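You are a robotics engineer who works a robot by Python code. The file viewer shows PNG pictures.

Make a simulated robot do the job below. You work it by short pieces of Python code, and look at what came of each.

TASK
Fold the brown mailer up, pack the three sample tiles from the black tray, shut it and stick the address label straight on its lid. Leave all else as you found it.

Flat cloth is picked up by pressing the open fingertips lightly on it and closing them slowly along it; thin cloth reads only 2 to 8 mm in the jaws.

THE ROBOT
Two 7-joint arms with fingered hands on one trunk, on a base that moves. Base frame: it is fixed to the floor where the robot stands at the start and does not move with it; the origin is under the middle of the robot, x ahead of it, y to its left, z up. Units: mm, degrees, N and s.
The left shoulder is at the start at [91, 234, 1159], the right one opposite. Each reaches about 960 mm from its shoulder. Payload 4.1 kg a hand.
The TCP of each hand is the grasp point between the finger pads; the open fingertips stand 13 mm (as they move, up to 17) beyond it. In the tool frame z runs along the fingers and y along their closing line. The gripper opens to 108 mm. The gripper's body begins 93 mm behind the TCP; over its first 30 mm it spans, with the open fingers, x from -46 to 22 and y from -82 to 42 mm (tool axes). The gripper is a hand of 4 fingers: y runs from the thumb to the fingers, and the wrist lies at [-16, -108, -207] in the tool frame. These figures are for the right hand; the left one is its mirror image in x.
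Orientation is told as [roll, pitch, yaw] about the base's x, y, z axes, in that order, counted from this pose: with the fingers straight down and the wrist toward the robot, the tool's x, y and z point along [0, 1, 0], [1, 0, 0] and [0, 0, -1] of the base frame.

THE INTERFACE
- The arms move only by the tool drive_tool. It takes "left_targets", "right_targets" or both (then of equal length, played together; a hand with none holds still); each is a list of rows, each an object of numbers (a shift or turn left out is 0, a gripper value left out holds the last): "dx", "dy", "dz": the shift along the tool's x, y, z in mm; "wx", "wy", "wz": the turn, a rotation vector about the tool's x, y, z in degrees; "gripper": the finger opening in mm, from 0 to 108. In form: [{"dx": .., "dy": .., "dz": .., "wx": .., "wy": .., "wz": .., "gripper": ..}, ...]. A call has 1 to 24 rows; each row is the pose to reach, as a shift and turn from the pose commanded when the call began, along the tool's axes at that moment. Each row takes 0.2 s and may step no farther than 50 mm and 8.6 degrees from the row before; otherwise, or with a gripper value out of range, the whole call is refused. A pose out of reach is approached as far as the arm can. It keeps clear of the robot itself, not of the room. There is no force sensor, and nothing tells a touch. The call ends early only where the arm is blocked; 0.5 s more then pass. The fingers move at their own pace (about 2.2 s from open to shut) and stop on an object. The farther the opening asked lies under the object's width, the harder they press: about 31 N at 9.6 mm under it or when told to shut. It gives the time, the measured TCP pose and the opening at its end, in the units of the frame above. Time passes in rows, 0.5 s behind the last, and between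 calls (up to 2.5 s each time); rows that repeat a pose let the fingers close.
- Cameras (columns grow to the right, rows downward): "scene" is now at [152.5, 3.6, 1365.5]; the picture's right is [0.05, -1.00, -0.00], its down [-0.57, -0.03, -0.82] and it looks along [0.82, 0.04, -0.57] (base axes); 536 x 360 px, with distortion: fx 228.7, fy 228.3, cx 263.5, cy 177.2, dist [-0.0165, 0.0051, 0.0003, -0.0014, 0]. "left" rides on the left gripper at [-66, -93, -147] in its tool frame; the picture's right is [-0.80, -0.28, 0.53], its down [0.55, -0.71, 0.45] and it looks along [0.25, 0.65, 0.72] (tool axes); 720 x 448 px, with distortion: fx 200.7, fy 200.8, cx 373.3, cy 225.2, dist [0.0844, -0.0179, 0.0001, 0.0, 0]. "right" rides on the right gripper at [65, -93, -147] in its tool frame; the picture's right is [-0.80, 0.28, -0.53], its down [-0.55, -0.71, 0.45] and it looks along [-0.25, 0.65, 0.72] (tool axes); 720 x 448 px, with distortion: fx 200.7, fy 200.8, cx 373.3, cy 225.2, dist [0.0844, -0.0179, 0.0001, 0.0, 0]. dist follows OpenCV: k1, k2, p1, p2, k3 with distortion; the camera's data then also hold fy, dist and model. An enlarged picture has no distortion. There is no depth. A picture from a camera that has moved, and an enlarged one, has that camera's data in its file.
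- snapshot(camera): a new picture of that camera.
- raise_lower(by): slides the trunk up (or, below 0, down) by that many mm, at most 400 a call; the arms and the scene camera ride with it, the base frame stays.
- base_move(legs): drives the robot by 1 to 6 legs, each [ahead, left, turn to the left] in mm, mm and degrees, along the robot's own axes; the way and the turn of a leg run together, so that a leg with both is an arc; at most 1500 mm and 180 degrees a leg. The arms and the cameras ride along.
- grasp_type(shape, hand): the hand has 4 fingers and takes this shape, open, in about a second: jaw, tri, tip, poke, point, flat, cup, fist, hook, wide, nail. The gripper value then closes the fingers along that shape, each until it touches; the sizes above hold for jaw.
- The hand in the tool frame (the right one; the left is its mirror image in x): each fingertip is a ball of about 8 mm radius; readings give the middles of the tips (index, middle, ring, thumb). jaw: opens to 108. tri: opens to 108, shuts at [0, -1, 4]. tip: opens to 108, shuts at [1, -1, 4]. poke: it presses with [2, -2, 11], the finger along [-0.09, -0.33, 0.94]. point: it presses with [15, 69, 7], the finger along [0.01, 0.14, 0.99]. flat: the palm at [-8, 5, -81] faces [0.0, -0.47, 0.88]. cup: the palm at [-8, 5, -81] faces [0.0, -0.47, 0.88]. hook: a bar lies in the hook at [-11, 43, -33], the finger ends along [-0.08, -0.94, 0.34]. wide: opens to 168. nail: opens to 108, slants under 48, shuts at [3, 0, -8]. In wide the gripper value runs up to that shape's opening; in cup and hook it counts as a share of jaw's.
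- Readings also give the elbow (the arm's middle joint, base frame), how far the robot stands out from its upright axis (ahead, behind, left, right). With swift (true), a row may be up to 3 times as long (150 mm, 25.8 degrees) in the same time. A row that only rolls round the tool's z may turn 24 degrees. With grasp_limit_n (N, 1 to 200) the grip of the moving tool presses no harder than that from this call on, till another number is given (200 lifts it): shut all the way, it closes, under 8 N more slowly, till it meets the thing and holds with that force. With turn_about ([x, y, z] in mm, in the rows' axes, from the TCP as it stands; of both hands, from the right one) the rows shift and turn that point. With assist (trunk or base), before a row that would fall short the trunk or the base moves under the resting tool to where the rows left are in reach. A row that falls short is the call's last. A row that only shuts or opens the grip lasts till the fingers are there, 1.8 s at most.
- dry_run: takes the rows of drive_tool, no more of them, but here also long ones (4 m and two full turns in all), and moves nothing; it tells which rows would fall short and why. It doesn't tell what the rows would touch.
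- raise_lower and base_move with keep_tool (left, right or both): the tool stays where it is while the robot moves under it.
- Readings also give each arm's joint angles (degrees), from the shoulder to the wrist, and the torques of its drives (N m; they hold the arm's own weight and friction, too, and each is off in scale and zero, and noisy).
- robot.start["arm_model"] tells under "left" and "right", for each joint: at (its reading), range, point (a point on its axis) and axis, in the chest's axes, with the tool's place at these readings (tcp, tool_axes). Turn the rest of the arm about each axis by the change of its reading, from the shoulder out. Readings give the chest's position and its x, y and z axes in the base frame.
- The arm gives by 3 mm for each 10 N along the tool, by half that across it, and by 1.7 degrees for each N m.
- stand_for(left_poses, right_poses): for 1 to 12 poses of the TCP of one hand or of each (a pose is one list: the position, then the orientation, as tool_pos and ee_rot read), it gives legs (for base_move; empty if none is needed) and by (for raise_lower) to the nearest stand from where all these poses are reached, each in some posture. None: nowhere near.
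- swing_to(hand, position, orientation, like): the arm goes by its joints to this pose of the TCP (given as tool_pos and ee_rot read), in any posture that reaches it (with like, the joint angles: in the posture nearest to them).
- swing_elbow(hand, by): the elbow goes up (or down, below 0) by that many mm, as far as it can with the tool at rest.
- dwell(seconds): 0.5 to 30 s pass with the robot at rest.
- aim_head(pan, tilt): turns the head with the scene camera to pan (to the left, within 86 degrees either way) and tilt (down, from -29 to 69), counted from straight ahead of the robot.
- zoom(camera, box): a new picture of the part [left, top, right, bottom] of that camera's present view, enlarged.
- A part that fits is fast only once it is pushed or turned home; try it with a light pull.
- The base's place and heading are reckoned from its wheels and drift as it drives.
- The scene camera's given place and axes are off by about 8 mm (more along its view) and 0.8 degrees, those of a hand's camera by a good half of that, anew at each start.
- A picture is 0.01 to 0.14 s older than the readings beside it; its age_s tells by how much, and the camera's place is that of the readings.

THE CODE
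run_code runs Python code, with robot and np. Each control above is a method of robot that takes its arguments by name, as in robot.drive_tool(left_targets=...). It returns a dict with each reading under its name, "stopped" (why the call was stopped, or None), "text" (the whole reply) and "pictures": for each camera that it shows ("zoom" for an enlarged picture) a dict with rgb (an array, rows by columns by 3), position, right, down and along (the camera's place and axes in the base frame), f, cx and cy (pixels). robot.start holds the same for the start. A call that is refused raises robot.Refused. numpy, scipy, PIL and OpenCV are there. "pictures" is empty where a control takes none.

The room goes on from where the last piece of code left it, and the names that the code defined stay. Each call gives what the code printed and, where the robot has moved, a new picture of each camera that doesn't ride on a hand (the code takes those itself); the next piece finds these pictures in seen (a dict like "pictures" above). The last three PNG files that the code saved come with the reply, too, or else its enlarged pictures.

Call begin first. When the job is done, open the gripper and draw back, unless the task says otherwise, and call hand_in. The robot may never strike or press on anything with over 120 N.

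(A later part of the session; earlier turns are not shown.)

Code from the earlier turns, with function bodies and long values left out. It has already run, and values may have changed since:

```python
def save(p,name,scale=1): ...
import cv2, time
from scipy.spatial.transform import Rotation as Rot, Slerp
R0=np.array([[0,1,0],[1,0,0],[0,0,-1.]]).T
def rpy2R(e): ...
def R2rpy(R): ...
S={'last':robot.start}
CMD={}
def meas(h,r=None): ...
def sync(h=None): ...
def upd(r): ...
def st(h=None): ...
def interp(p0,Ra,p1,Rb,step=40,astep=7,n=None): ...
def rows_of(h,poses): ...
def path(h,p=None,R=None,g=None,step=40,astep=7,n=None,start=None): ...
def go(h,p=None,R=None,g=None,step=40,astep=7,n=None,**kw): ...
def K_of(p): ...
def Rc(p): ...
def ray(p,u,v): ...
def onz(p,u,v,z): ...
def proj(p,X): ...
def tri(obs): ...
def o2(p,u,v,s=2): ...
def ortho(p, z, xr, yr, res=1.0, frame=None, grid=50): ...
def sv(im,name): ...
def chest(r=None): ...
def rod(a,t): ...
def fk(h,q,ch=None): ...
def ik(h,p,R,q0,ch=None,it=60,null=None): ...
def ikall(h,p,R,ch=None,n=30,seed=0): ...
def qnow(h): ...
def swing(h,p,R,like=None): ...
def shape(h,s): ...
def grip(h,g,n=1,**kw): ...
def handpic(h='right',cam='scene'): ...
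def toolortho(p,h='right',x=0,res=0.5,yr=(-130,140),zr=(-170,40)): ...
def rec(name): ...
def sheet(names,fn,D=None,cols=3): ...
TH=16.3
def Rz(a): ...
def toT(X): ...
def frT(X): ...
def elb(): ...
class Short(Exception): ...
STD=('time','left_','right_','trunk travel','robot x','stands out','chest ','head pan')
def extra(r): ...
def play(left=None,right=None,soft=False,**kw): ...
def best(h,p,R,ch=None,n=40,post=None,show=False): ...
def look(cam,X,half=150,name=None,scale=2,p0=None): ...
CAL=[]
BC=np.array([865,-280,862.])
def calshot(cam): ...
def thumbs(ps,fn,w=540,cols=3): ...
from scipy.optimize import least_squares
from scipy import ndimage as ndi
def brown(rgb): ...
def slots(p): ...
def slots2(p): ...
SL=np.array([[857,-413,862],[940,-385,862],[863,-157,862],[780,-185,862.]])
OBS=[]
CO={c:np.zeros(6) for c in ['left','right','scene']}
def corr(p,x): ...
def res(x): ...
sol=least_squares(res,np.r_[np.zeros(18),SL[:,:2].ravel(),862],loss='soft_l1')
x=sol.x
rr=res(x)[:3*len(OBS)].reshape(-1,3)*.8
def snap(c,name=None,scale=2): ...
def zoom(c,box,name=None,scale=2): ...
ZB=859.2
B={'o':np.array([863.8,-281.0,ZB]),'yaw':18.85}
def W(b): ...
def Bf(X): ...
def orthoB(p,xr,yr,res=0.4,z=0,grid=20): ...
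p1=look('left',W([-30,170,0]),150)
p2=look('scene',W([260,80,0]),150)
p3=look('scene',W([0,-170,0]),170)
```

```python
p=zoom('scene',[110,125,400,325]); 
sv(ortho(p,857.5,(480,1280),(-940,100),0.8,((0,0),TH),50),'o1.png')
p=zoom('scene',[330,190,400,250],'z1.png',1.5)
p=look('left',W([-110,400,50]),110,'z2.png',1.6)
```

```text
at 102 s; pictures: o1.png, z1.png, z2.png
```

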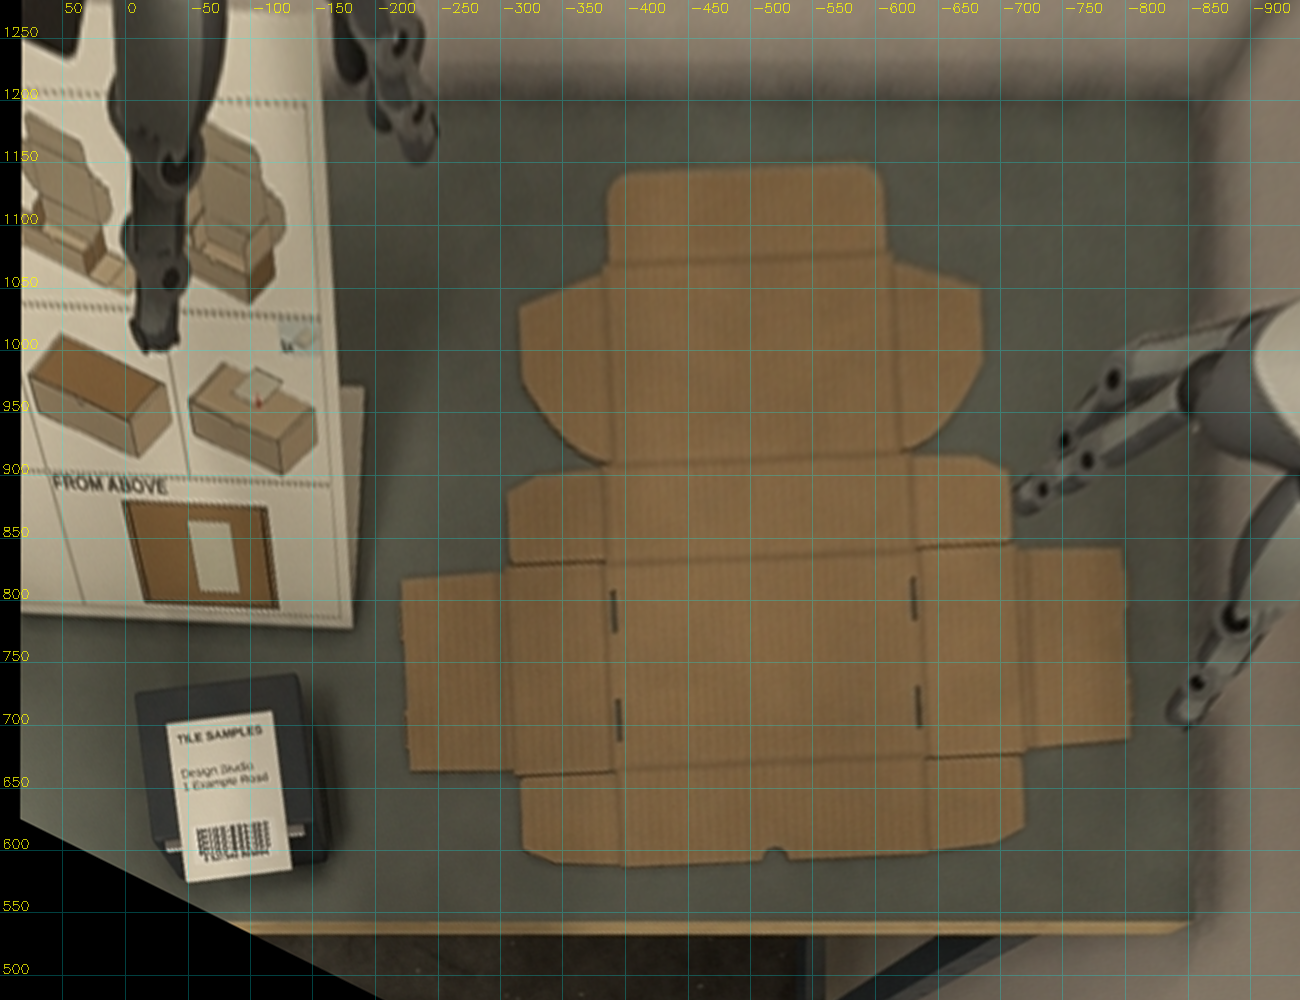

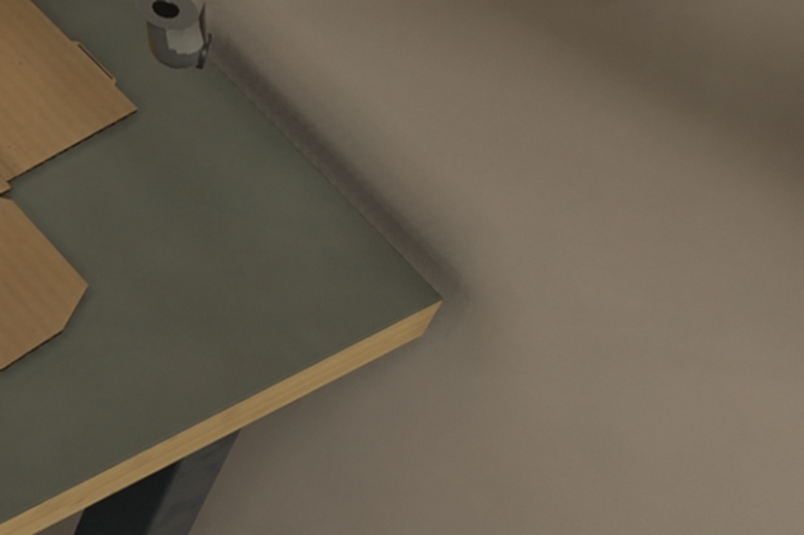

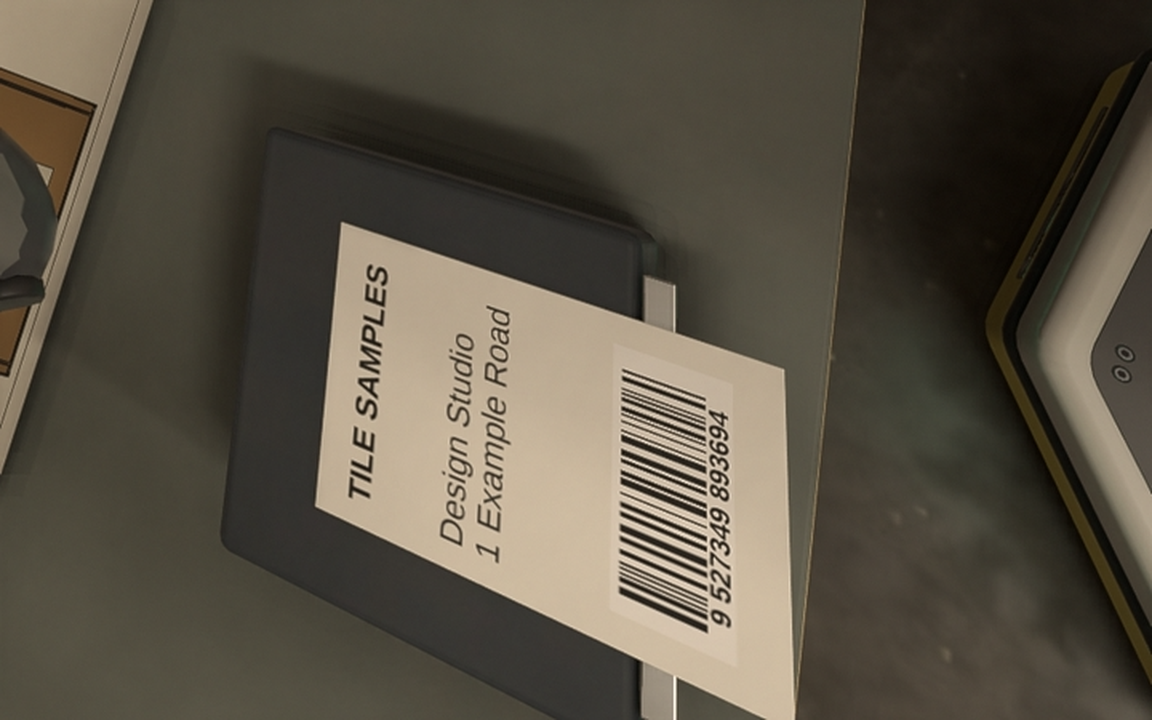

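```python
def mir(P): return [(a,-b) for a,b in P]
earF=[(-85,123.5),(-85,197),(-89,200.5),(-142.5,200.5),(-155,175),(-158.5,123.5)]
earB=[(-a,b) for a,b in earF]
wing=[(162,115.5),(164,128),(170,140),(181,152),(200,167),(230,184),(289,184),(313,115.5)]
so=[(-83.5,126),(-83.5,204.5),(83.5,204.5),(83.5,126)]
rim=[(-79.5,204.5),(-79.5,210.5),(79.5,210.5),(79.5,204.5)]
si=[(-79.5,210.5),(-76.5,287.5),(-59,287.5),(-57,290.5),(-29,290.5),(-27,287.5),(27,287.5),(29,290.5),(57,290.5),(59,287.5),(76.5,287.5),(79.5,210.5)]
PAN={'base':(None,None,None,[(-81.5,-126),(-81.5,126),(81.5,126),(81.5,-126)]),
'F':('base',(-81.5,0),(0,1,0),[(-81.5,-123.5),(-160,-123.5),(-160,-10),(-150,0),(-160,10),(-160,123.5),(-81.5,123.5)]),
'Bk':('base',(81.5,0),(0,-1,0),[(81.5,-123.5),(160,-123.5),(160,123.5),(81.5,123.5)]),
'lid':('Bk',(160,0),(0,-1,0),[(160,-115.5),(320,-115.5),(320,115.5),(160,115.5)]),
'tuck':('lid',(320,0),(0,-1,0),[(320,-110.5),(372,-110.5),(386,-105),(392,-90),(392,90),(386,105),(372,110.5),(320,110.5)])}
for s,sg in (('L',1),('R',-1)):
    f=(lambda P:P) if sg>0 else mir; ax=(sg,0,0)
    PAN['eF'+s]=('F',(0,123.5*sg),ax,f(earF)); PAN['eB'+s]=('Bk',(0,123.5*sg),ax,f(earB)); PAN['w'+s]=('lid',(0,115.5*sg),ax,f(wing))
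    PAN['so'+s]=('base',(0,126*sg),ax,f(so)); PAN['rim'+s]=('so'+s,(0,204.5*sg),ax,f(rim)); PAN['si'+s]=('rim'+s,(0,210.5*sg),ax,f(si))
ANG={k:0. for k in PAN}
def ptf(n,A=None):
    A={**ANG,**(A or {})}
    par,hp,ax,_=PAN[n]
    if par is None: return np.eye(3),np.zeros(3)
    R,t=ptf(par,A); hp=np.array([hp[0],hp[1],0.]); Ri=rod(np.array(ax,float),np.radians(A[n]))
    return R@Ri, t+R@(hp-Ri@hp)
def ppt(n,P,A=None):
    R,t=ptf(n,A); P=np.array(P,float)
    if P.shape[-1]==2: P=np.concatenate([P,np.zeros(P.shape[:-1]+(1,))],-1)
    return P@R.T+t
def overlay(p,name=None,scale=2,A=None,only=None,pts=None):
    im=cv2.resize(p['rgb'],None,fx=scale,fy=scale,interpolation=cv2.INTER_CUBIC)
    im=np.clip(255*(im/255.)**0.8,0,255).astype(np.uint8); ov=im.copy()
    for n in (only if only is not None else PAN):
        P=ppt(n,PAN[n][3],A); P=np.vstack([P,P[:1]]); P=np.vstack([np.linspace(a,b,6) for a,b in zip(P[:-1],P[1:])])
        X=W(P)
        if ((X-p['position'])@p['along']).min()<15: continue
        uv=(proj(p,X)+.5)*scale-.5
        cv2.polylines(ov,[np.clip(uv*16,-1e6,1e6).astype(np.int32)],False,(0,255,255),1,cv2.LINE_AA,4)
    for X in (pts if pts is not None else []):
        uv=(proj(p,X)[0]+.5)*scale-.5; cv2.circle(ov,tuple(int(a) for a in uv),4,(255,0,0),1,cv2.LINE_AA)
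    im=cv2.addWeighted(im,.45,ov,.55,0)
    if name: sv(im,name)
    return im
def tipsW(h):
    t,R=meas(h); return t+np.array(S['last'][h+'_fingertips'])@R.T
def RB(yaw=0,pitch=0,roll=0):
    # yaw relative to box; pitch>0 : fingertips lean forward (toward tool +y) ; roll about the horizontal heading
    return Rz(B['yaw']+yaw)@Rot.from_euler('x',roll,degrees=True).as_matrix()@Rot.from_euler('y',-pitch,degrees=True).as_matrix()@R0
def extra(r): return [l for l in r['text'].split('\n') if not l.startswith(STD) and 'joints allow a turn' not in l]
SLOT=np.array([[43.3,119.3],[-43.3,119.3],[43.3,-119.3],[-43.3,-119.3]])
def locate(ps,tol=25,upd_=True):
    a=[];b=[]
    for p in ps:
        c=[onz(p,u,v,ZB) for u,v,n in slots2(p)]
        for s in SLOT:
            X=W([s[0],s[1],0]); d=[np.linalg.norm(X-k) for k in c]
            if d and min(d)<tol: a.append(s); b.append(c[int(np.argmin(d))][:2])
    a=np.array(a);b=np.array(b)
    f=lambda x:(a@Rz(x[2])[:2,:2].T+x[:2]-b).ravel()
    s=least_squares(f,[*B['o'][:2],B['yaw']],loss='soft_l1'); print('locate',len(a),s.x,'res',np.abs(f(s.x)).max().round(1))
    if upd_: B['o']=np.array([s.x[0],s.x[1],ZB]); B['yaw']=s.x[2]
r=upd(robot.base_move(legs=[[-15,55,0]])); sync(); print(r['robot x, y, heading'])
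upd(robot.aim_head(pan=-15,tilt=47))
ps=[look(c,B['o'],175) for c in ('scene','left','right')]
for p in ps: locate([p],upd_=False)
locate(ps)
shape('left','jaw'); grip('left',8)
R=RB(-65); print(R2rpy(R)); go('left',W([10,50,150]),R); st(); elb()
overlay(look('scene',W([60,0,0]),330),'a.png',2.5)
```

```text
[173.0, -98.9, -0.3]
locate 4 [ 863.4 -280.9   18.8] res 0.3
locate 4 [ 864.1 -280.9   18.8] res 0.1
locate 3 [ 864.1 -281.    19. ] res 3.9
locate 11 [ 863.8 -281.    18.8] res 4.1
[  0.    0.  -46.2]
left pos [ 857.6 -229.2 1008.4] rot [ -0.2   0.6 -46.2] w 7.6 | cmd-meas [-0.4 -1.2  0.8] t 111.7
right pos [ 702.8 -325.4 1180.9] rot [-0.1  0.1 44.6] w 105.6 | cmd-meas [ 0.   6.  -0.2] t 111.7
elbows T: L [ 571.2  -49.3 1197. ] R [ 219.4 -731.8 1264.8] q L [ 50.8   7.4 -54.1  74.5  34.2 -60.6  19.3] q R [ 28.1  58.9 -25.3 135.8  62.3 -76.2  18.8]
at 112 s; pictures: scene, a.png
```

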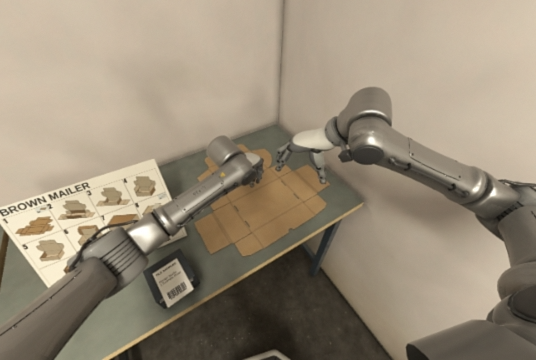

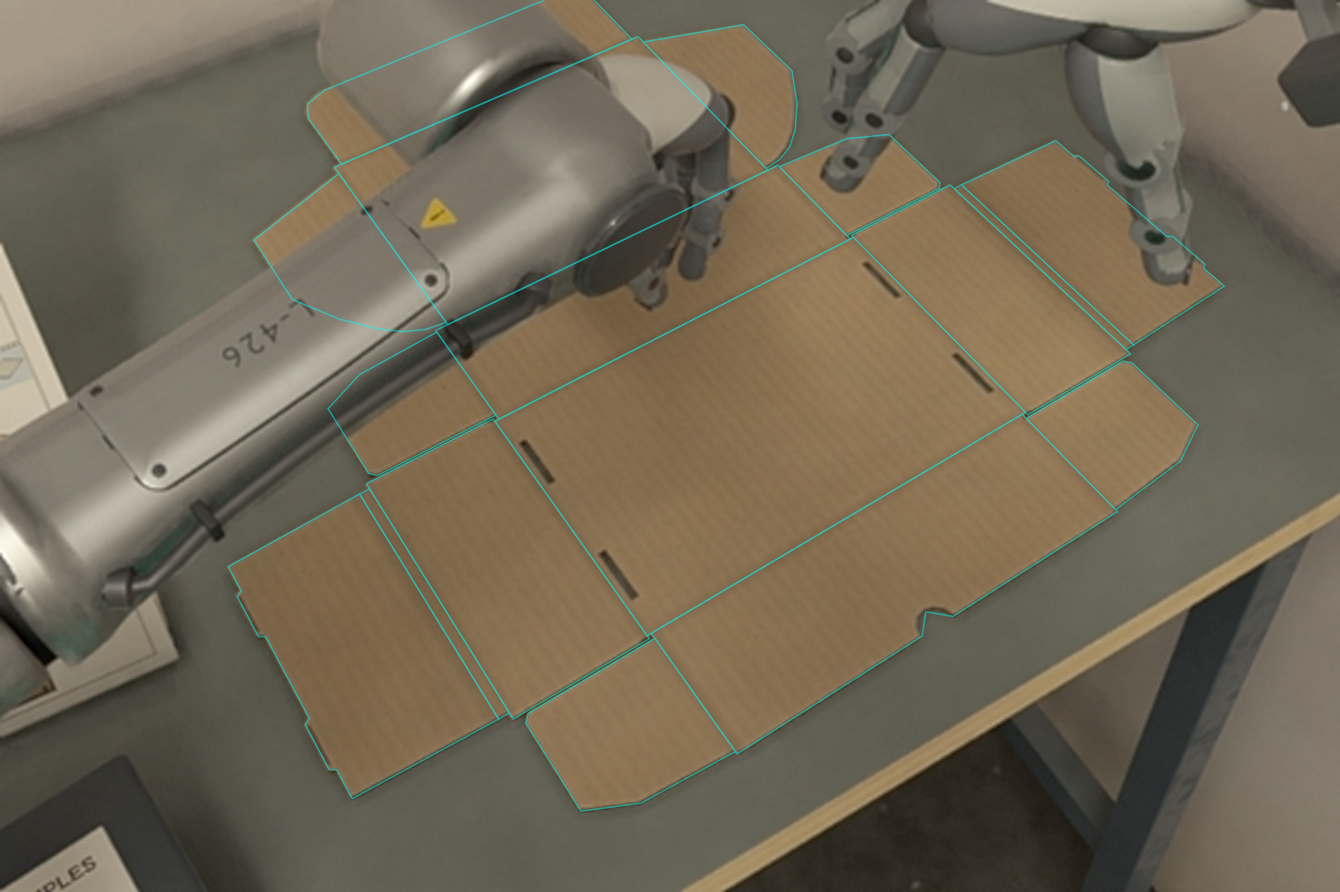

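```python
r=upd(robot.raise_lower(by=-90,keep_tool='both')); sync(); print(extra(r)); elb()
def settle(h,p=None,R=None,n=2,tol=0.9):
    p=CMD[h][0].copy() if p is None else np.array(p,float); R=CMD[h][1].copy() if R is None else R
    for i in range(n):
        sync(h)
        if np.linalg.norm(CMD[h][0]-p)<tol and i>0: break
        go(h,p,R)
def tq(h): return np.array(S['last'][h+'_joint torques'])
def wrench(h,dt):
    t,Rt,P,A=fk(h,qnow(h)); J=np.cross(A,t-P)/1000
    return np.linalg.lstsq(J,dt,rcond=None)[0]
R=RB(-65); go('left',W([0,50,30]),R); settle('left',W([0,50,22]),R); st('left'); elb()
t0=tq('left')
for z in [18,16,14,12,10,8]:
    go('left',W([0,50,z])); print(z,Bf(meas('left')[0]),Bf(tipsW('left'))[:,2],np.array(S['last']['left_fingertips'])[:,2],wrench('left',tq('left')-t0),tq('left'))
```

```text
[]
elbows T: L [ 594.7  -45.1 1143.5] R [ 244.9 -750.1 1230.5] q L [ 55.6  10.  -50.8  83.3  37.4 -70.1  22.3] q R [ 37.7  62.8 -19.7 137.   74.5 -82.1  23.2]
left pos [ 848.8 -233.5  881.9] rot [ -0.3  -0.4 -46.7] w 7.6 | cmd-meas [-1.1 -0.1 -0.7] t 116.1
elbows T: L [ 554.7  -48.3 1094.3] R [ 247.7 -749.5 1230.1] q L [ 48.1   5.9 -55.8  71.   31.8 -55.4  18.5] q R [ 37.6  62.7 -19.7 137.   74.4 -82.   23.1]
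18 [ 1.9 49.  18.3] [13.7 13.9 17.8 15.7] [4.7 4.4 0.4 2.5] [-1.1 -0.5 -0.3] [23.5 -1.4  6.3  7.2 -0.9  0.5  0.1]
16 [ 0.9 48.6 17. ] [12.4 12.6 16.5 14.4] [4.7 4.4 0.4 2.5] [ 0.1 -1.1 -1.6] [23.7 -1.2  5.6  6.7 -0.8  0.3  0.2]
14 [ 0.6 49.  16.8] [12.2 12.4 16.4 14. ] [4.7 4.4 0.4 2.7] [ 2.7 -3.3 -8.2] [21.1 -1.2  4.9  4.8 -0.4  0.1  0.1]
12 [ 0.6 49.1 16.6] [12.7 12.2 16.2 13.8] [4.  4.4 0.4 2.7] [  5.1  -5.3 -15.8] [17.7 -0.9  3.6  2.7 -0.2 -0.1 -0.1]
10 [ 0.7 48.7 16.7] [11.8 12.3 16.3 13.9] [5.  4.4 0.4 2.7] [  7.5  -4.5 -20.6] [15.4  1.   3.4  0.6 -0.3 -0.6 -0.2]
8 [ 0.6 49.1 16.8] [11.9 12.4 16.4 14. ] [5.  4.4 0.4 2.7] [  7.8  -5.9 -25.3] [12.9  0.6  2.4 -0.5  0.1 -0.7 -0.3]
at 119 s; pictures: scene
```

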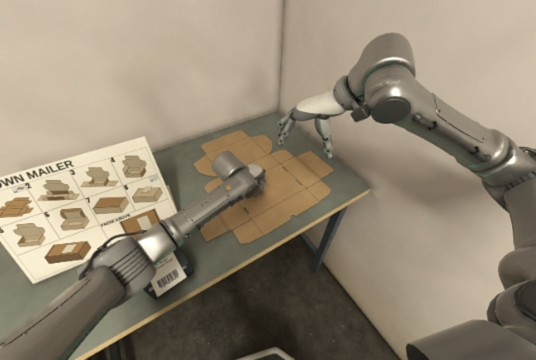

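```python
go('left',W([0,50,12]))
shape('right','nail'); grip('right',40)
R=RB(15,4)
def tcp_for(X,R,tp): return np.array(X,float)-R@np.array(tp,float)
thumb=np.array([-1,-28,-8.8])
go('right',tcp_for(W([-178,-60,120]),R,thumb),R); elb()
settle('right',tcp_for(W([-176,-60,22]),R,thumb),R); st(); elb(); print(Bf(tipsW('right')))
overlay(look('right',W([-150,-60,0]),80),'a.png',2)
overlay(look('left',W([-150,-60,0]),80),'b.png',2)
```

```text
elbows T: L [ 556.3  -53.5 1095. ] R [ 160.4 -707.4 1115.2] q L [ 48.2   5.4 -55.9  69.6  32.1 -54.6  17.9] q R [ 14.6  53.4 -26.7 123.4  46.1 -61.7  14.4]
left pos [ 848.3 -233.6  874.2] rot [  0.   -0.5 -46.8] w 9.3 | cmd-meas [-0.6 -0.  -3. ] t 126.9
right pos [ 739.  -378.7  876.2] rot [-0.3 -4.2 33.9] w 40.1 | cmd-meas [ 0.7  0.9 -1.8] t 126.9
elbows T: L [ 558.5  -50.9 1091. ] R [ 150.6 -676.7 1078.7] q L [ 48.    5.4 -56.   69.5  31.8 -54.2  17.9] q R [ 10.6  47.4 -31.3 112.7  39.8 -51.7   8.2]
[[-123.9  -43.7   26.9]
 [-154.3  -64.2   67.7]
 [-154.7  -81.4   76. ]
 [-177.1  -60.3   24.6]]
at 127 s; pictures: scene, a.png, b.png
```

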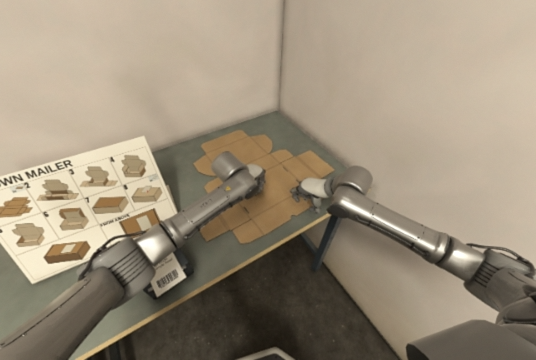

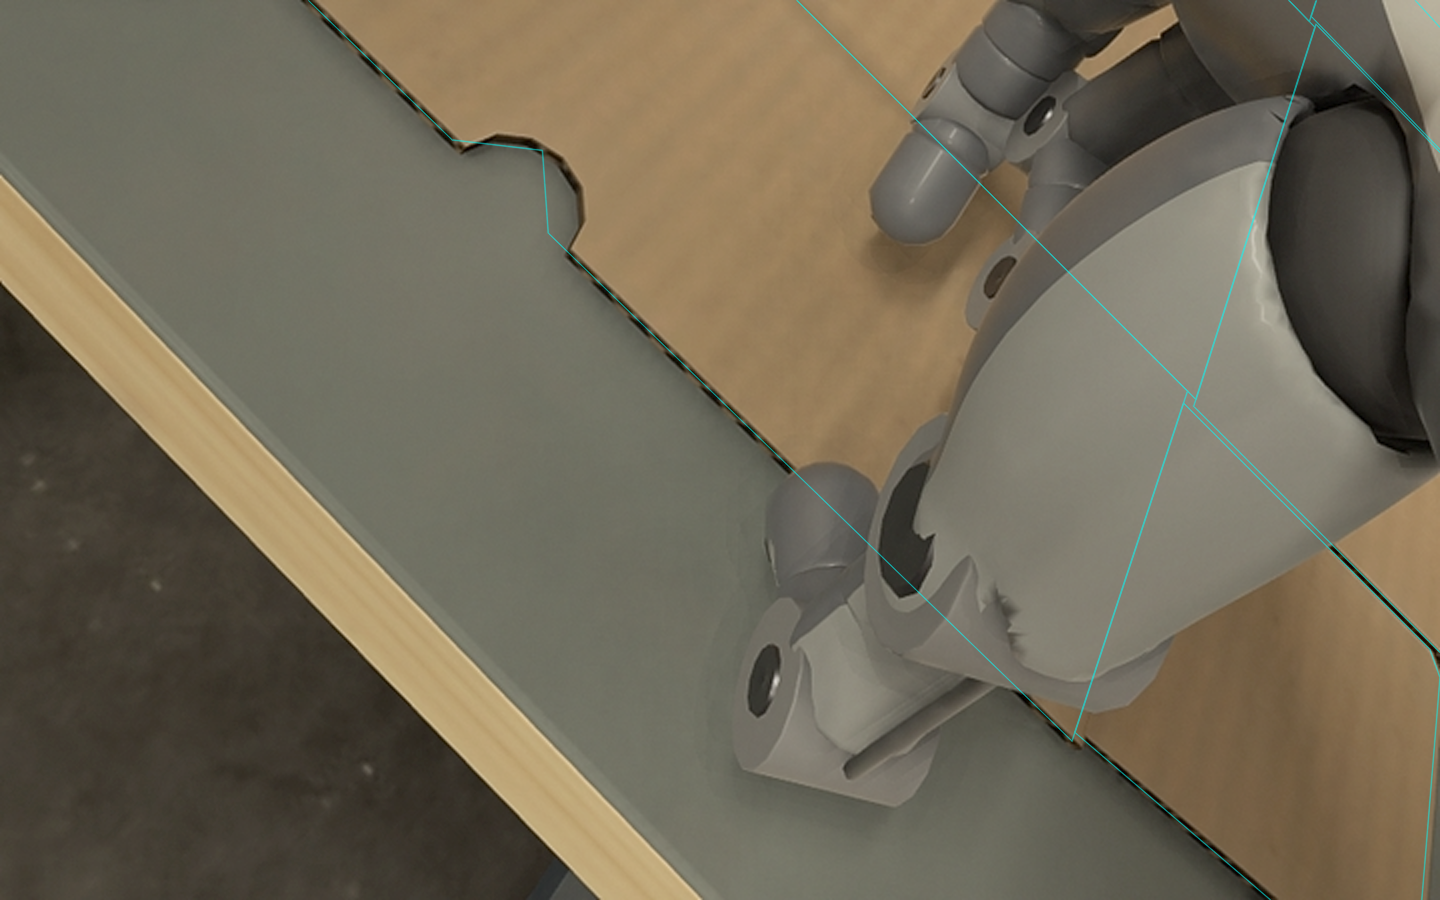

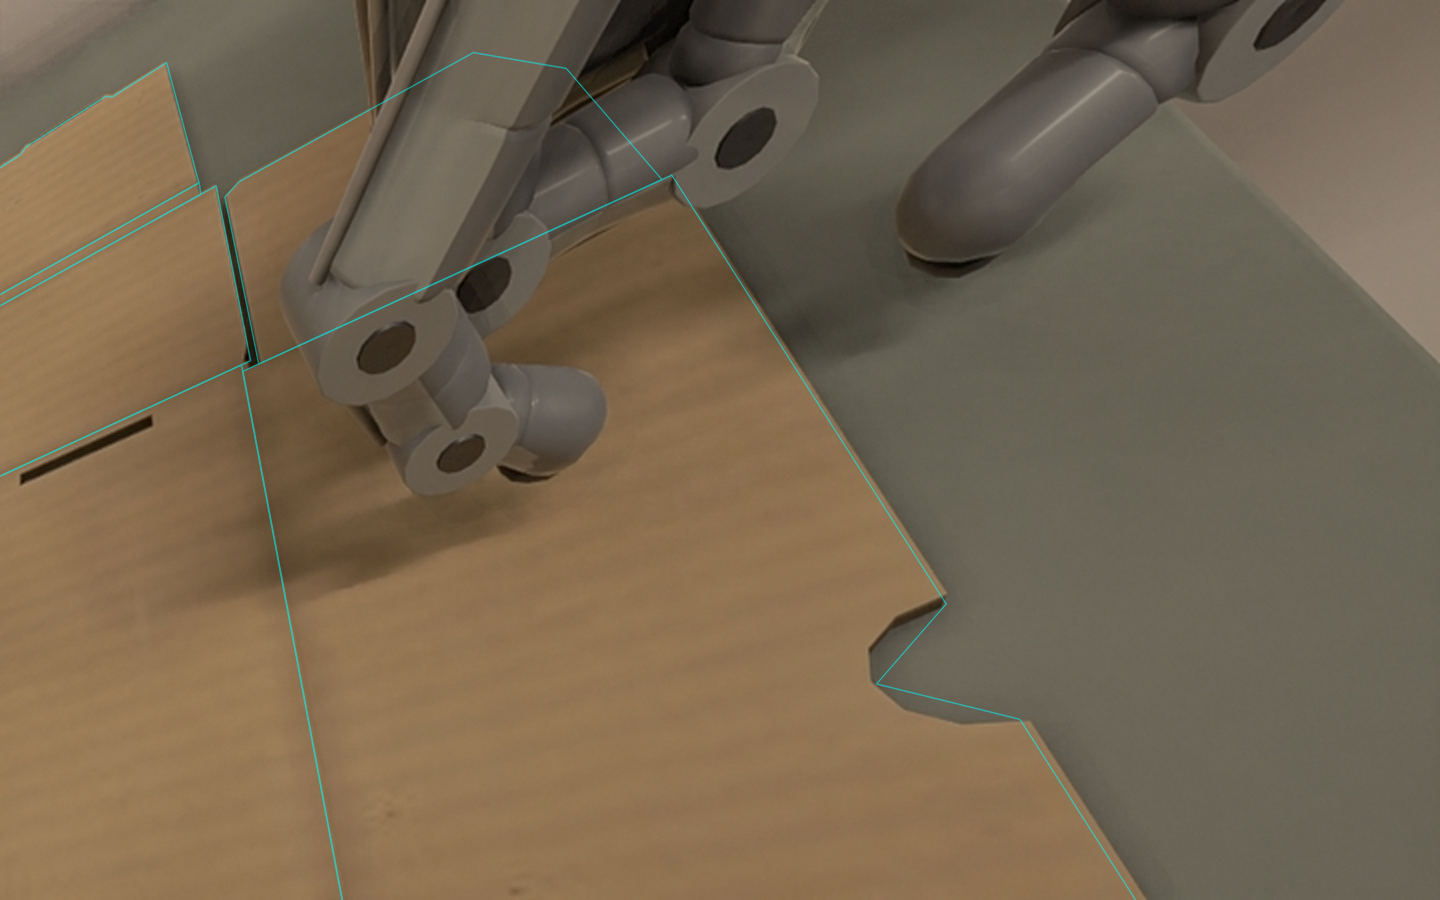

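```python
def mv(h,d,n=None,g=None,**kw):
    return go(h,CMD[h][0]+Rz(B['yaw'])@np.array(d,float),n=n,g=g,**kw)
def fB(h,t0): return wrench(h,tq(h)-t0)@Rz(B['yaw'])
mv('right',[0,0,-6]); t0=tq('right')
for i in range(7):
    mv('right',[0,0,-1.5]); f=fB('right',t0); print(Bf(CMD['right'][0]),Bf(meas('right')[0]),Bf(tipsW('right'))[[0,3]].ravel(),f)
    if f[2]<-4: break
look('left',W([-165,-60,5]),40,'b.png',1.5)
```

```text
[-148.7  -51.6    7.7] [-149.   -53.     8.5] [-123.2  -44.4   18.4 -176.5  -61.1   16.2] [-0.2  0.1  0. ]
[-148.7  -51.6    6.2] [-148.6  -53.1    8. ] [-122.9  -44.4   17.9 -176.1  -61.1   15.6] [ 0.8  0.1 -1.3]
[-148.7  -51.6    4.7] [-147.2  -53.2    7.5] [-121.4  -44.6   17.4 -174.7  -61.3   15.1] [ 2.  -0.1 -1.4]
[-148.7  -51.6    3.2] [-145.9  -51.8    4.8] [-120.1  -43.2   14.7 -173.4  -59.8   12.4] [ 1.1  0.1 -1.5]
[-148.7  -51.6    1.7] [-145.8  -51.8    4.3] [-120.   -43.2   14.2 -173.3  -59.9   11.9] [ 1.8 -0.  -1.2]
[-148.7  -51.6    0.2] [-146.6  -52.2    3.6] [-120.9  -43.5   13.5 -174.1  -60.2   11.2] [-0.4 -0.1 -1.9]
[-148.7  -51.6   -1.3] [-146.2  -52.5    3.3] [-120.5  -43.9   13.3 -173.7  -60.6   10.9] [-0.6 -1.9 -3. ]
at 131 s; pictures: scene, b.png
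```

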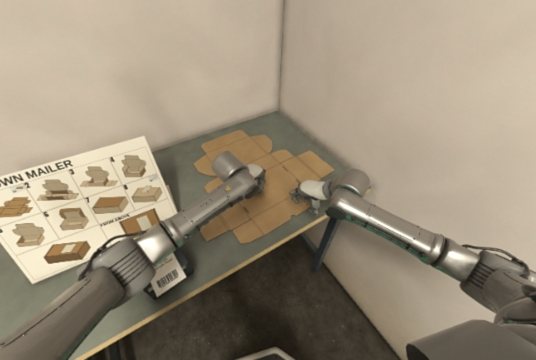

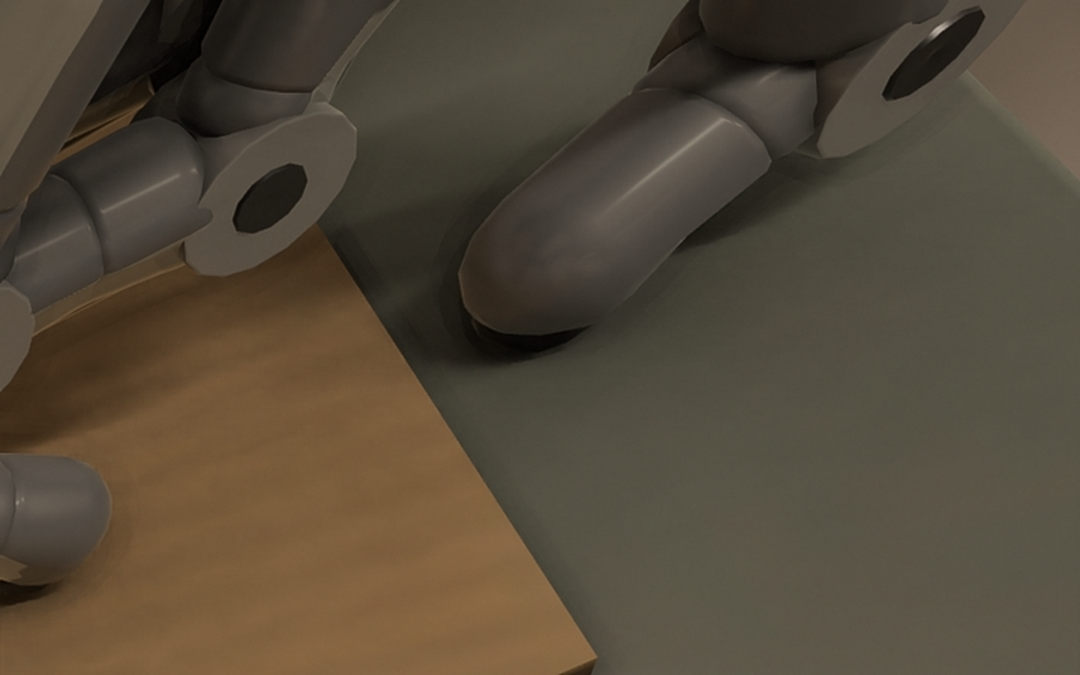

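```python
ims=[]
mv('right',[0,0,-1.0]); print(Bf(tipsW('right'))[[0,3]].ravel(),fB('right',t0))
for i in range(6):
    mv('right',[3,0,0]); f=fB('right',t0); print(Bf(CMD['right'][0]),Bf(meas('right')[0]),Bf(tipsW('right'))[[0,3]].ravel(),f)
    ims.append(look('left',W([-160,-60,5]),30))
    if f[0]>10: break
thumbs(ims,'b.png')
```

```text
[-121.2  -43.9   14.3 -173.4  -60.    12.3] [ 0.1 -0.9 -7.2]
[-145.7  -51.6   -2.3] [-142.9  -52.9    2.3] [-119.2  -45.    12.7 -170.9  -61.8    8.8] [ 3.1 -0.5 -7.3]
[-142.7  -51.6   -2.3] [-140.7  -53.1    2.5] [-114.3  -44.5   10.7 -168.5  -61.8    9.5] [ 2.3  0.1 -5.5]
[-139.7  -51.6   -2.3] [-139.2  -52.4    3.7] [-112.2  -44.7   13.2 -167.9  -61.2   11.1] [ 6.6  1.8 -9.2]
[-136.7  -51.6   -2.3] [-136.8  -50.5    3.1] [-109.5  -43.9   12.3 -166.5  -60.2    9.7] [ 8.8 -0.1 -8.8]
[-133.7  -51.6   -2.3] [-132.9  -51.9    2.9] [-107.7  -44.4   13.  -162.1  -60.     9. ] [ 7.  -0.8 -6.5]
[-130.7  -51.6   -2.3] [-131.4  -52.2    3.5] [-104.9  -43.9   14.1 -160.6  -60.2    9.8] [ 8.2 -0.2 -6.5]
at 136 s; pictures: scene, b.png
```

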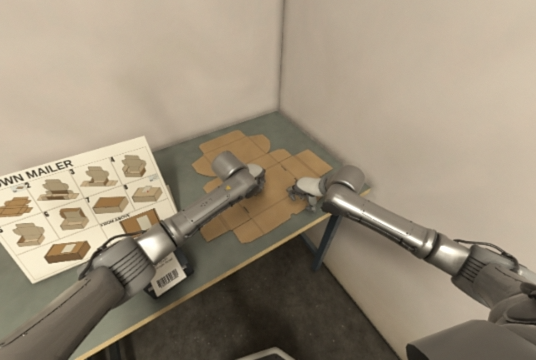

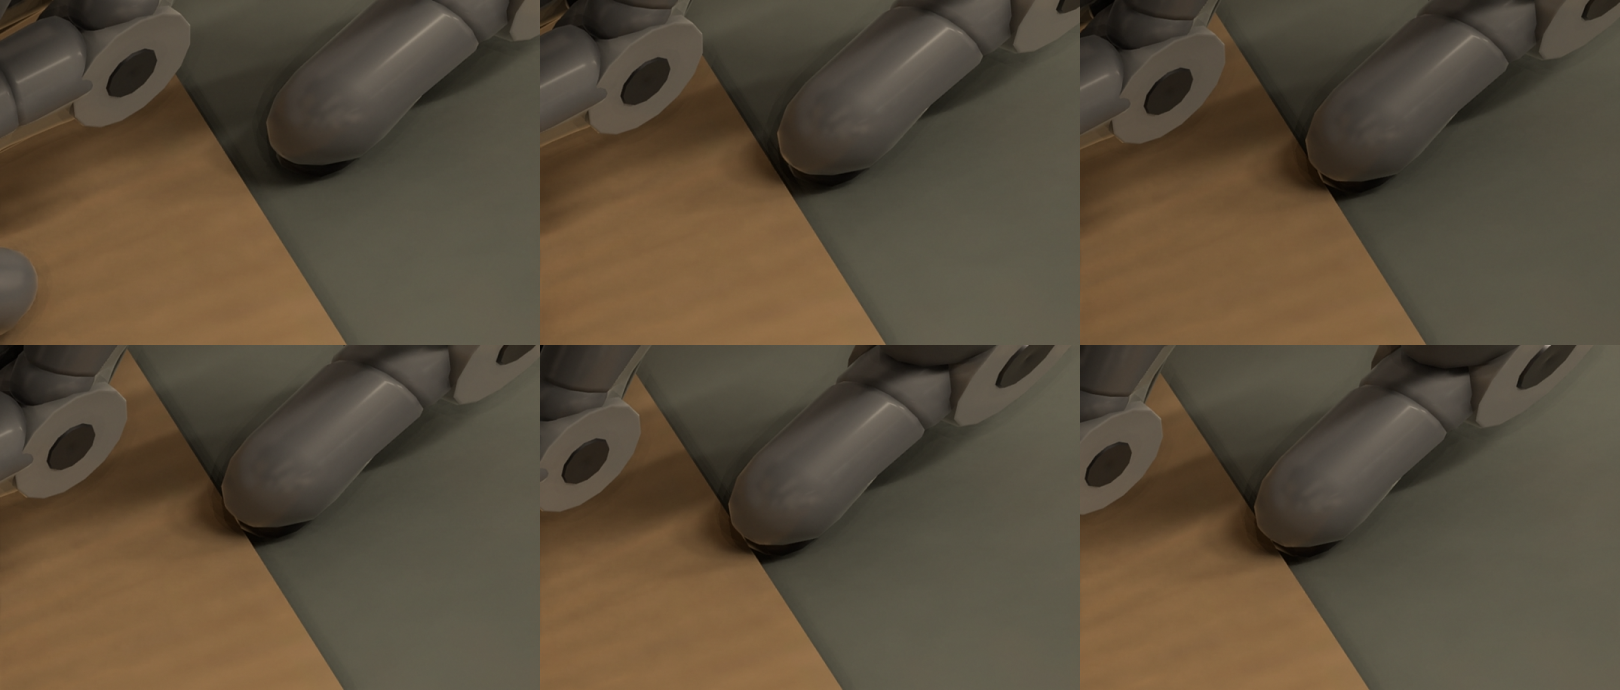

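```python
ims=[]
for i in range(6):
    mv('right',[0.6,0,3]); f=fB('right',t0); print(Bf(CMD['right'][0]),Bf(meas('right')[0]),Bf(tipsW('right'))[[0,3]].ravel(),f)
    ims.append(look('left',W([-160,-60,8]),35))
thumbs(ims,'b.png')
```

```text
[-130.1  -51.6    0.7] [-130.4  -53.4    4.4] [-104.3  -45.3   14.1 -158.3  -61.6    9.9] [ 7.3  0.4 -3.1]
[-129.5  -51.6    3.7] [-131.3  -53.8    5.3] [-105.3  -45.7   15.  -159.   -62.6   12.4] [ 7.3  1.7 -0.1]
[-128.9  -51.6    6.7] [-129.1  -53.4    8.8] [-103.   -45.3   18.5 -156.9  -61.5   15.4] [ 8.7  1.3 -0.9]
[-128.3  -51.6    9.7] [-126.2  -50.8   13.9] [-100.2  -42.7   23.8 -152.4  -59.    21.7] [ 0.7 -0.7  0.3]
[-127.7  -51.6   12.7] [-124.4  -53.4   16. ] [ -98.3  -45.3   25.9 -151.5  -61.9   22.3] [ 2.9 -1.3 -0.9]
[-127.1  -51.6   15.7] [-123.1  -51.9   19.1] [ -97.1  -43.7   29.  -150.3  -60.3   25.4] [ 1.6  0.2 -0.4]
at 139 s; pictures: scene, b.png
```

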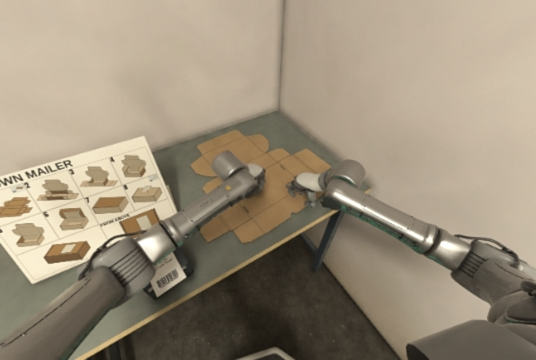

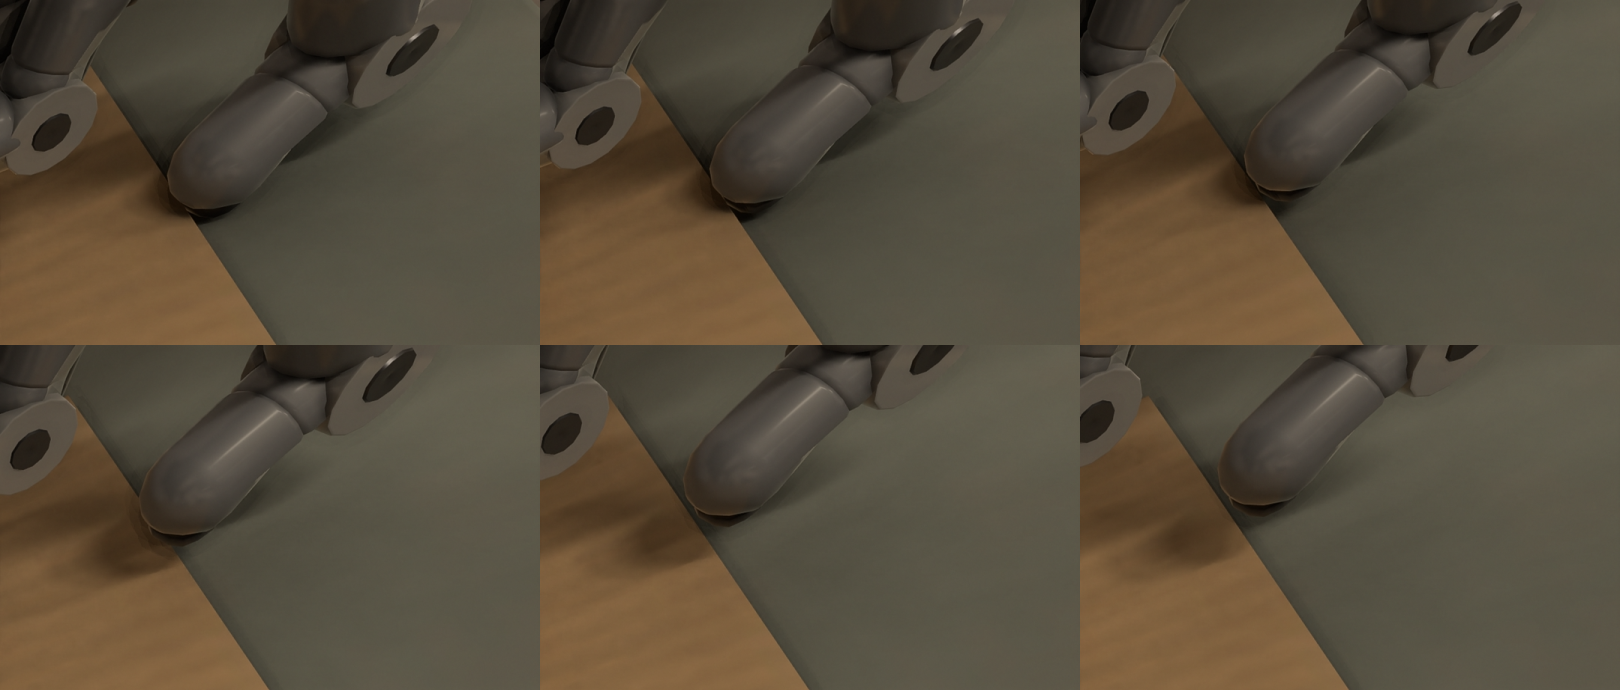

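```python
mv('right',[-10,0,70])
def relocate(cams=('scene',),half=175,tol=25):
    ps=[look(c,B['o'],half) for c in cams]; locate(ps,tol); return ps
relocate(('scene','left'))
def drag(h,oT,yaw,step=12,astep=3):
    o1=frT([oT[0],oT[1],ZB]); p,R=CMD[h]; pb=Bf(p); Rb=Rz(B['yaw']).T@R
    n=max(1,int(np.ceil(max(np.linalg.norm(o1-B['o'])/step,abs(yaw-B['yaw'])/astep))))
    P=[]
    for i in range(1,n+1):
        o=B['o']+(o1-B['o'])*i/n; y=B['yaw']+(yaw-B['yaw'])*i/n
        P.append((o+Rz(y)@pb,Rz(y)@Rb))
    play(**{h:P}); B['o']=o1; B['yaw']=yaw
go('right',frT([540,-600,1000]))
drag('left',[637,-510],TH); st(); elb()
ps=relocate(('scene','left')); print(toT(B['o']))
overlay(look('scene',W([60,0,0]),330),'a.png',2.5)
```

```text
locate 7 [ 869.7 -277.9   21.2] res 9.8
left pos [ 737.9 -265.1  875.3] rot [  0.1  -0.5 -51.4] w 7.7 | cmd-meas [-1.6  0.4 -4.1] t 143.7
right pos [ 690.6 -422.9 1001. ] rot [-0.1 -4.2 33.8] w 40.5 | cmd-meas [-3.9 -1.4 -1. ] t 143.7
elbows T: L [ 520.4  -22.6 1049. ] R [  99.7 -725.4 1153.1] q L [ 39.4   6.1 -61.2  87.8  22.3 -62.9  24.7] q R [  5.3  62.4 -18.  131.   52.3 -58.9  13.5]
locate 2 [ 760.9 -308.1   18.7] res 8.0
[ 643.8 -509.3  859.2]
at 144 s; pictures: scene, a.png
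```

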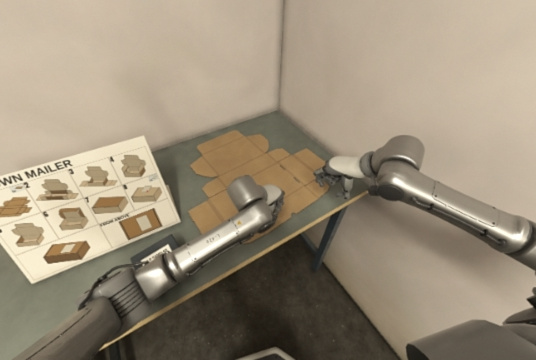

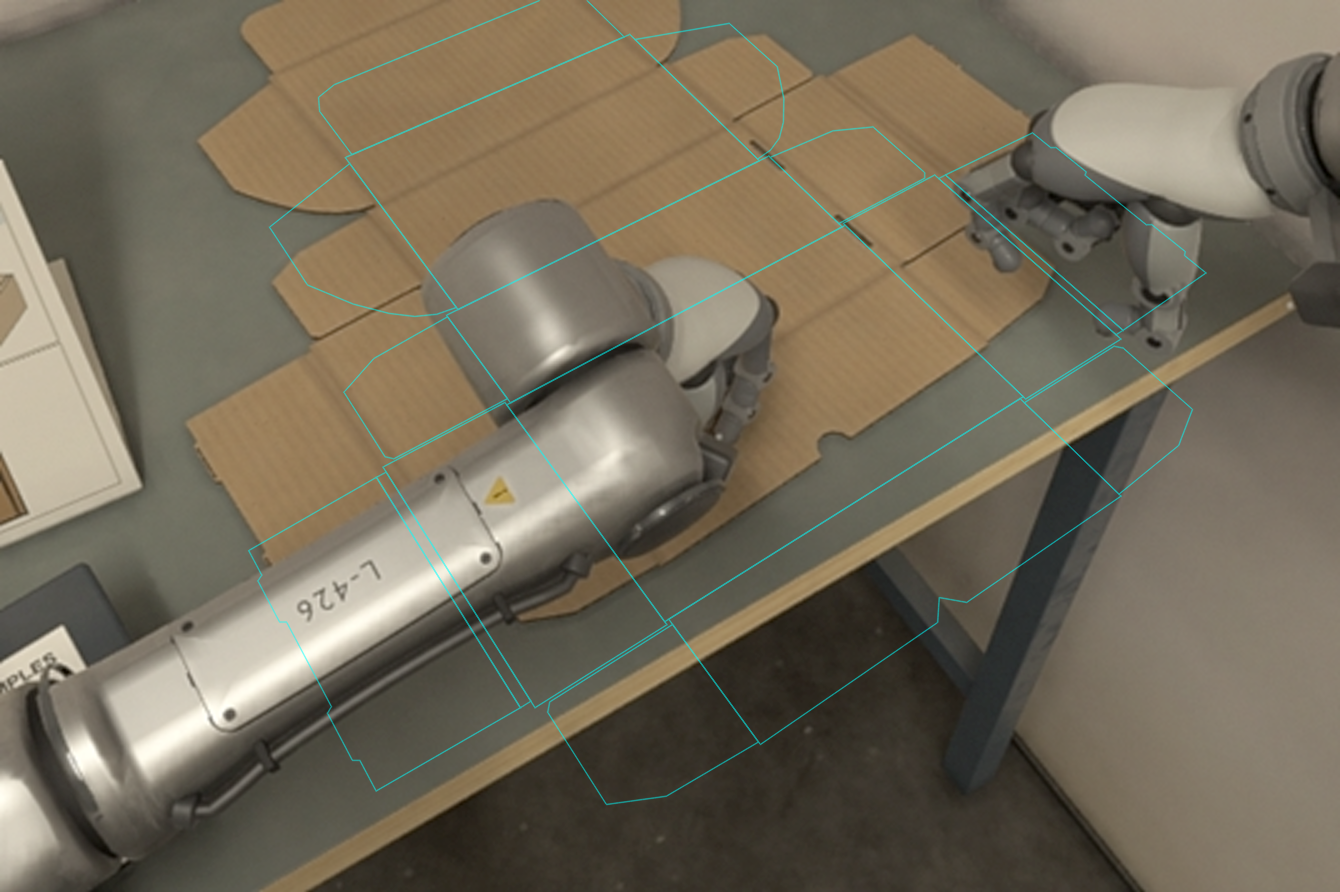

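```python
mv('left',[0,0,40]); grip('left',108)
B['o']=np.array([869.7,-277.9,ZB]); B['yaw']=21.2
R=RB(-75,0.7); go('left',W([10,0,50]),R)
ps=relocate(('scene','left','right'),tol=12)
def press(h,F=12,step=1.5,maxd=25,d=(0,0,-1),verbose=False):
    t0=tq(h); d=np.array(d,float)
    for i in range(int(maxd/step)):
        mv(h,d*step); f=fB(h,t0)
        if verbose: print(Bf(meas(h)[0]),f)
        if f@d>F: break
    print('press',h,Bf(meas(h)[0]),'cmd',Bf(CMD[h][0]),'f',f,'tips z',Bf(tipsW(h))[:,2]); return f
settle('left',W([10,0,18]),R); press('left',8)
drag('left',toT(B['o'])[:2]+[-25,0],19.5)
ps=relocate(('scene','left','right'),tol=35); print(toT(B['o']))
overlay(look('scene',W([60,0,0]),330),'a.png',2)
```

```text
locate 8 [ 868.  -278.4   21.3] res 3.9
press left [12.7  1.1 14.2] cmd [10.   0.  10.5] f [-1.9 -2.5 -9.6] tips z [11.7 11.6 14.2 10. ]
locate 9 [ 866.3 -280.5   21.5] res 27.7
[ 752.7 -512.3  859.2]
at 153 s; pictures: scene, a.png
```

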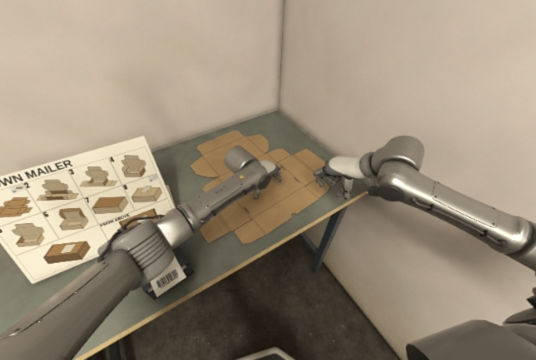

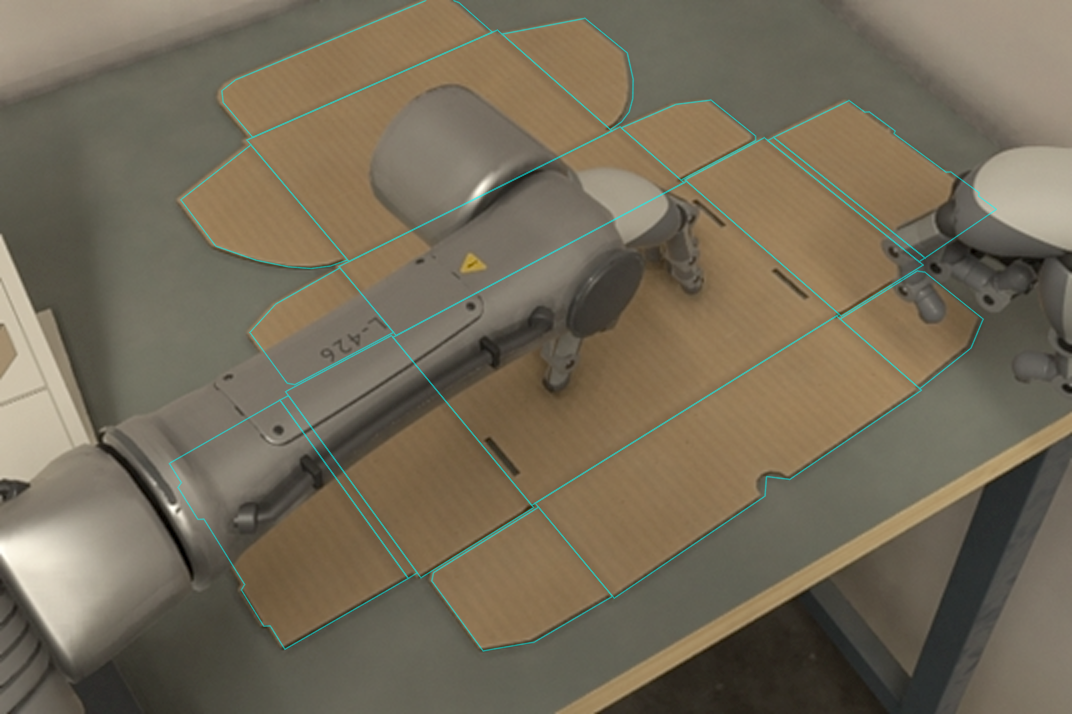

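```python
look('right',tipsW('left')[0],35,'b.png',1.3)
mv('left',[0,0,30])
def tipsT(h): return np.array(S['last'][h+'_fingertips'])
shape('left','flat'); print(tipsT('left'))
mid=tipsT('left')[1]
R=RB(-65,5); go('left',tcp_for(W([0,0,45]),R,mid),R); print(Bf(tipsW('left')))
look('right',tipsW('left')[0],70,'a.png',1.3)
```

```text
[[-11.4  99.  -22. ]
 [ 10.9 112.8 -18.8]
 [ 34.2 101.9 -20.4]
 [-13.3  49.4 -24.4]]
[[-25.7  -0.3  44.8]
 [  0.6  -1.6  44. ]
 [ 19.6  16.5  47.8]
 [-47.4  43.9  48.1]]
at 156 s; pictures: scene, b.png, a.png
```

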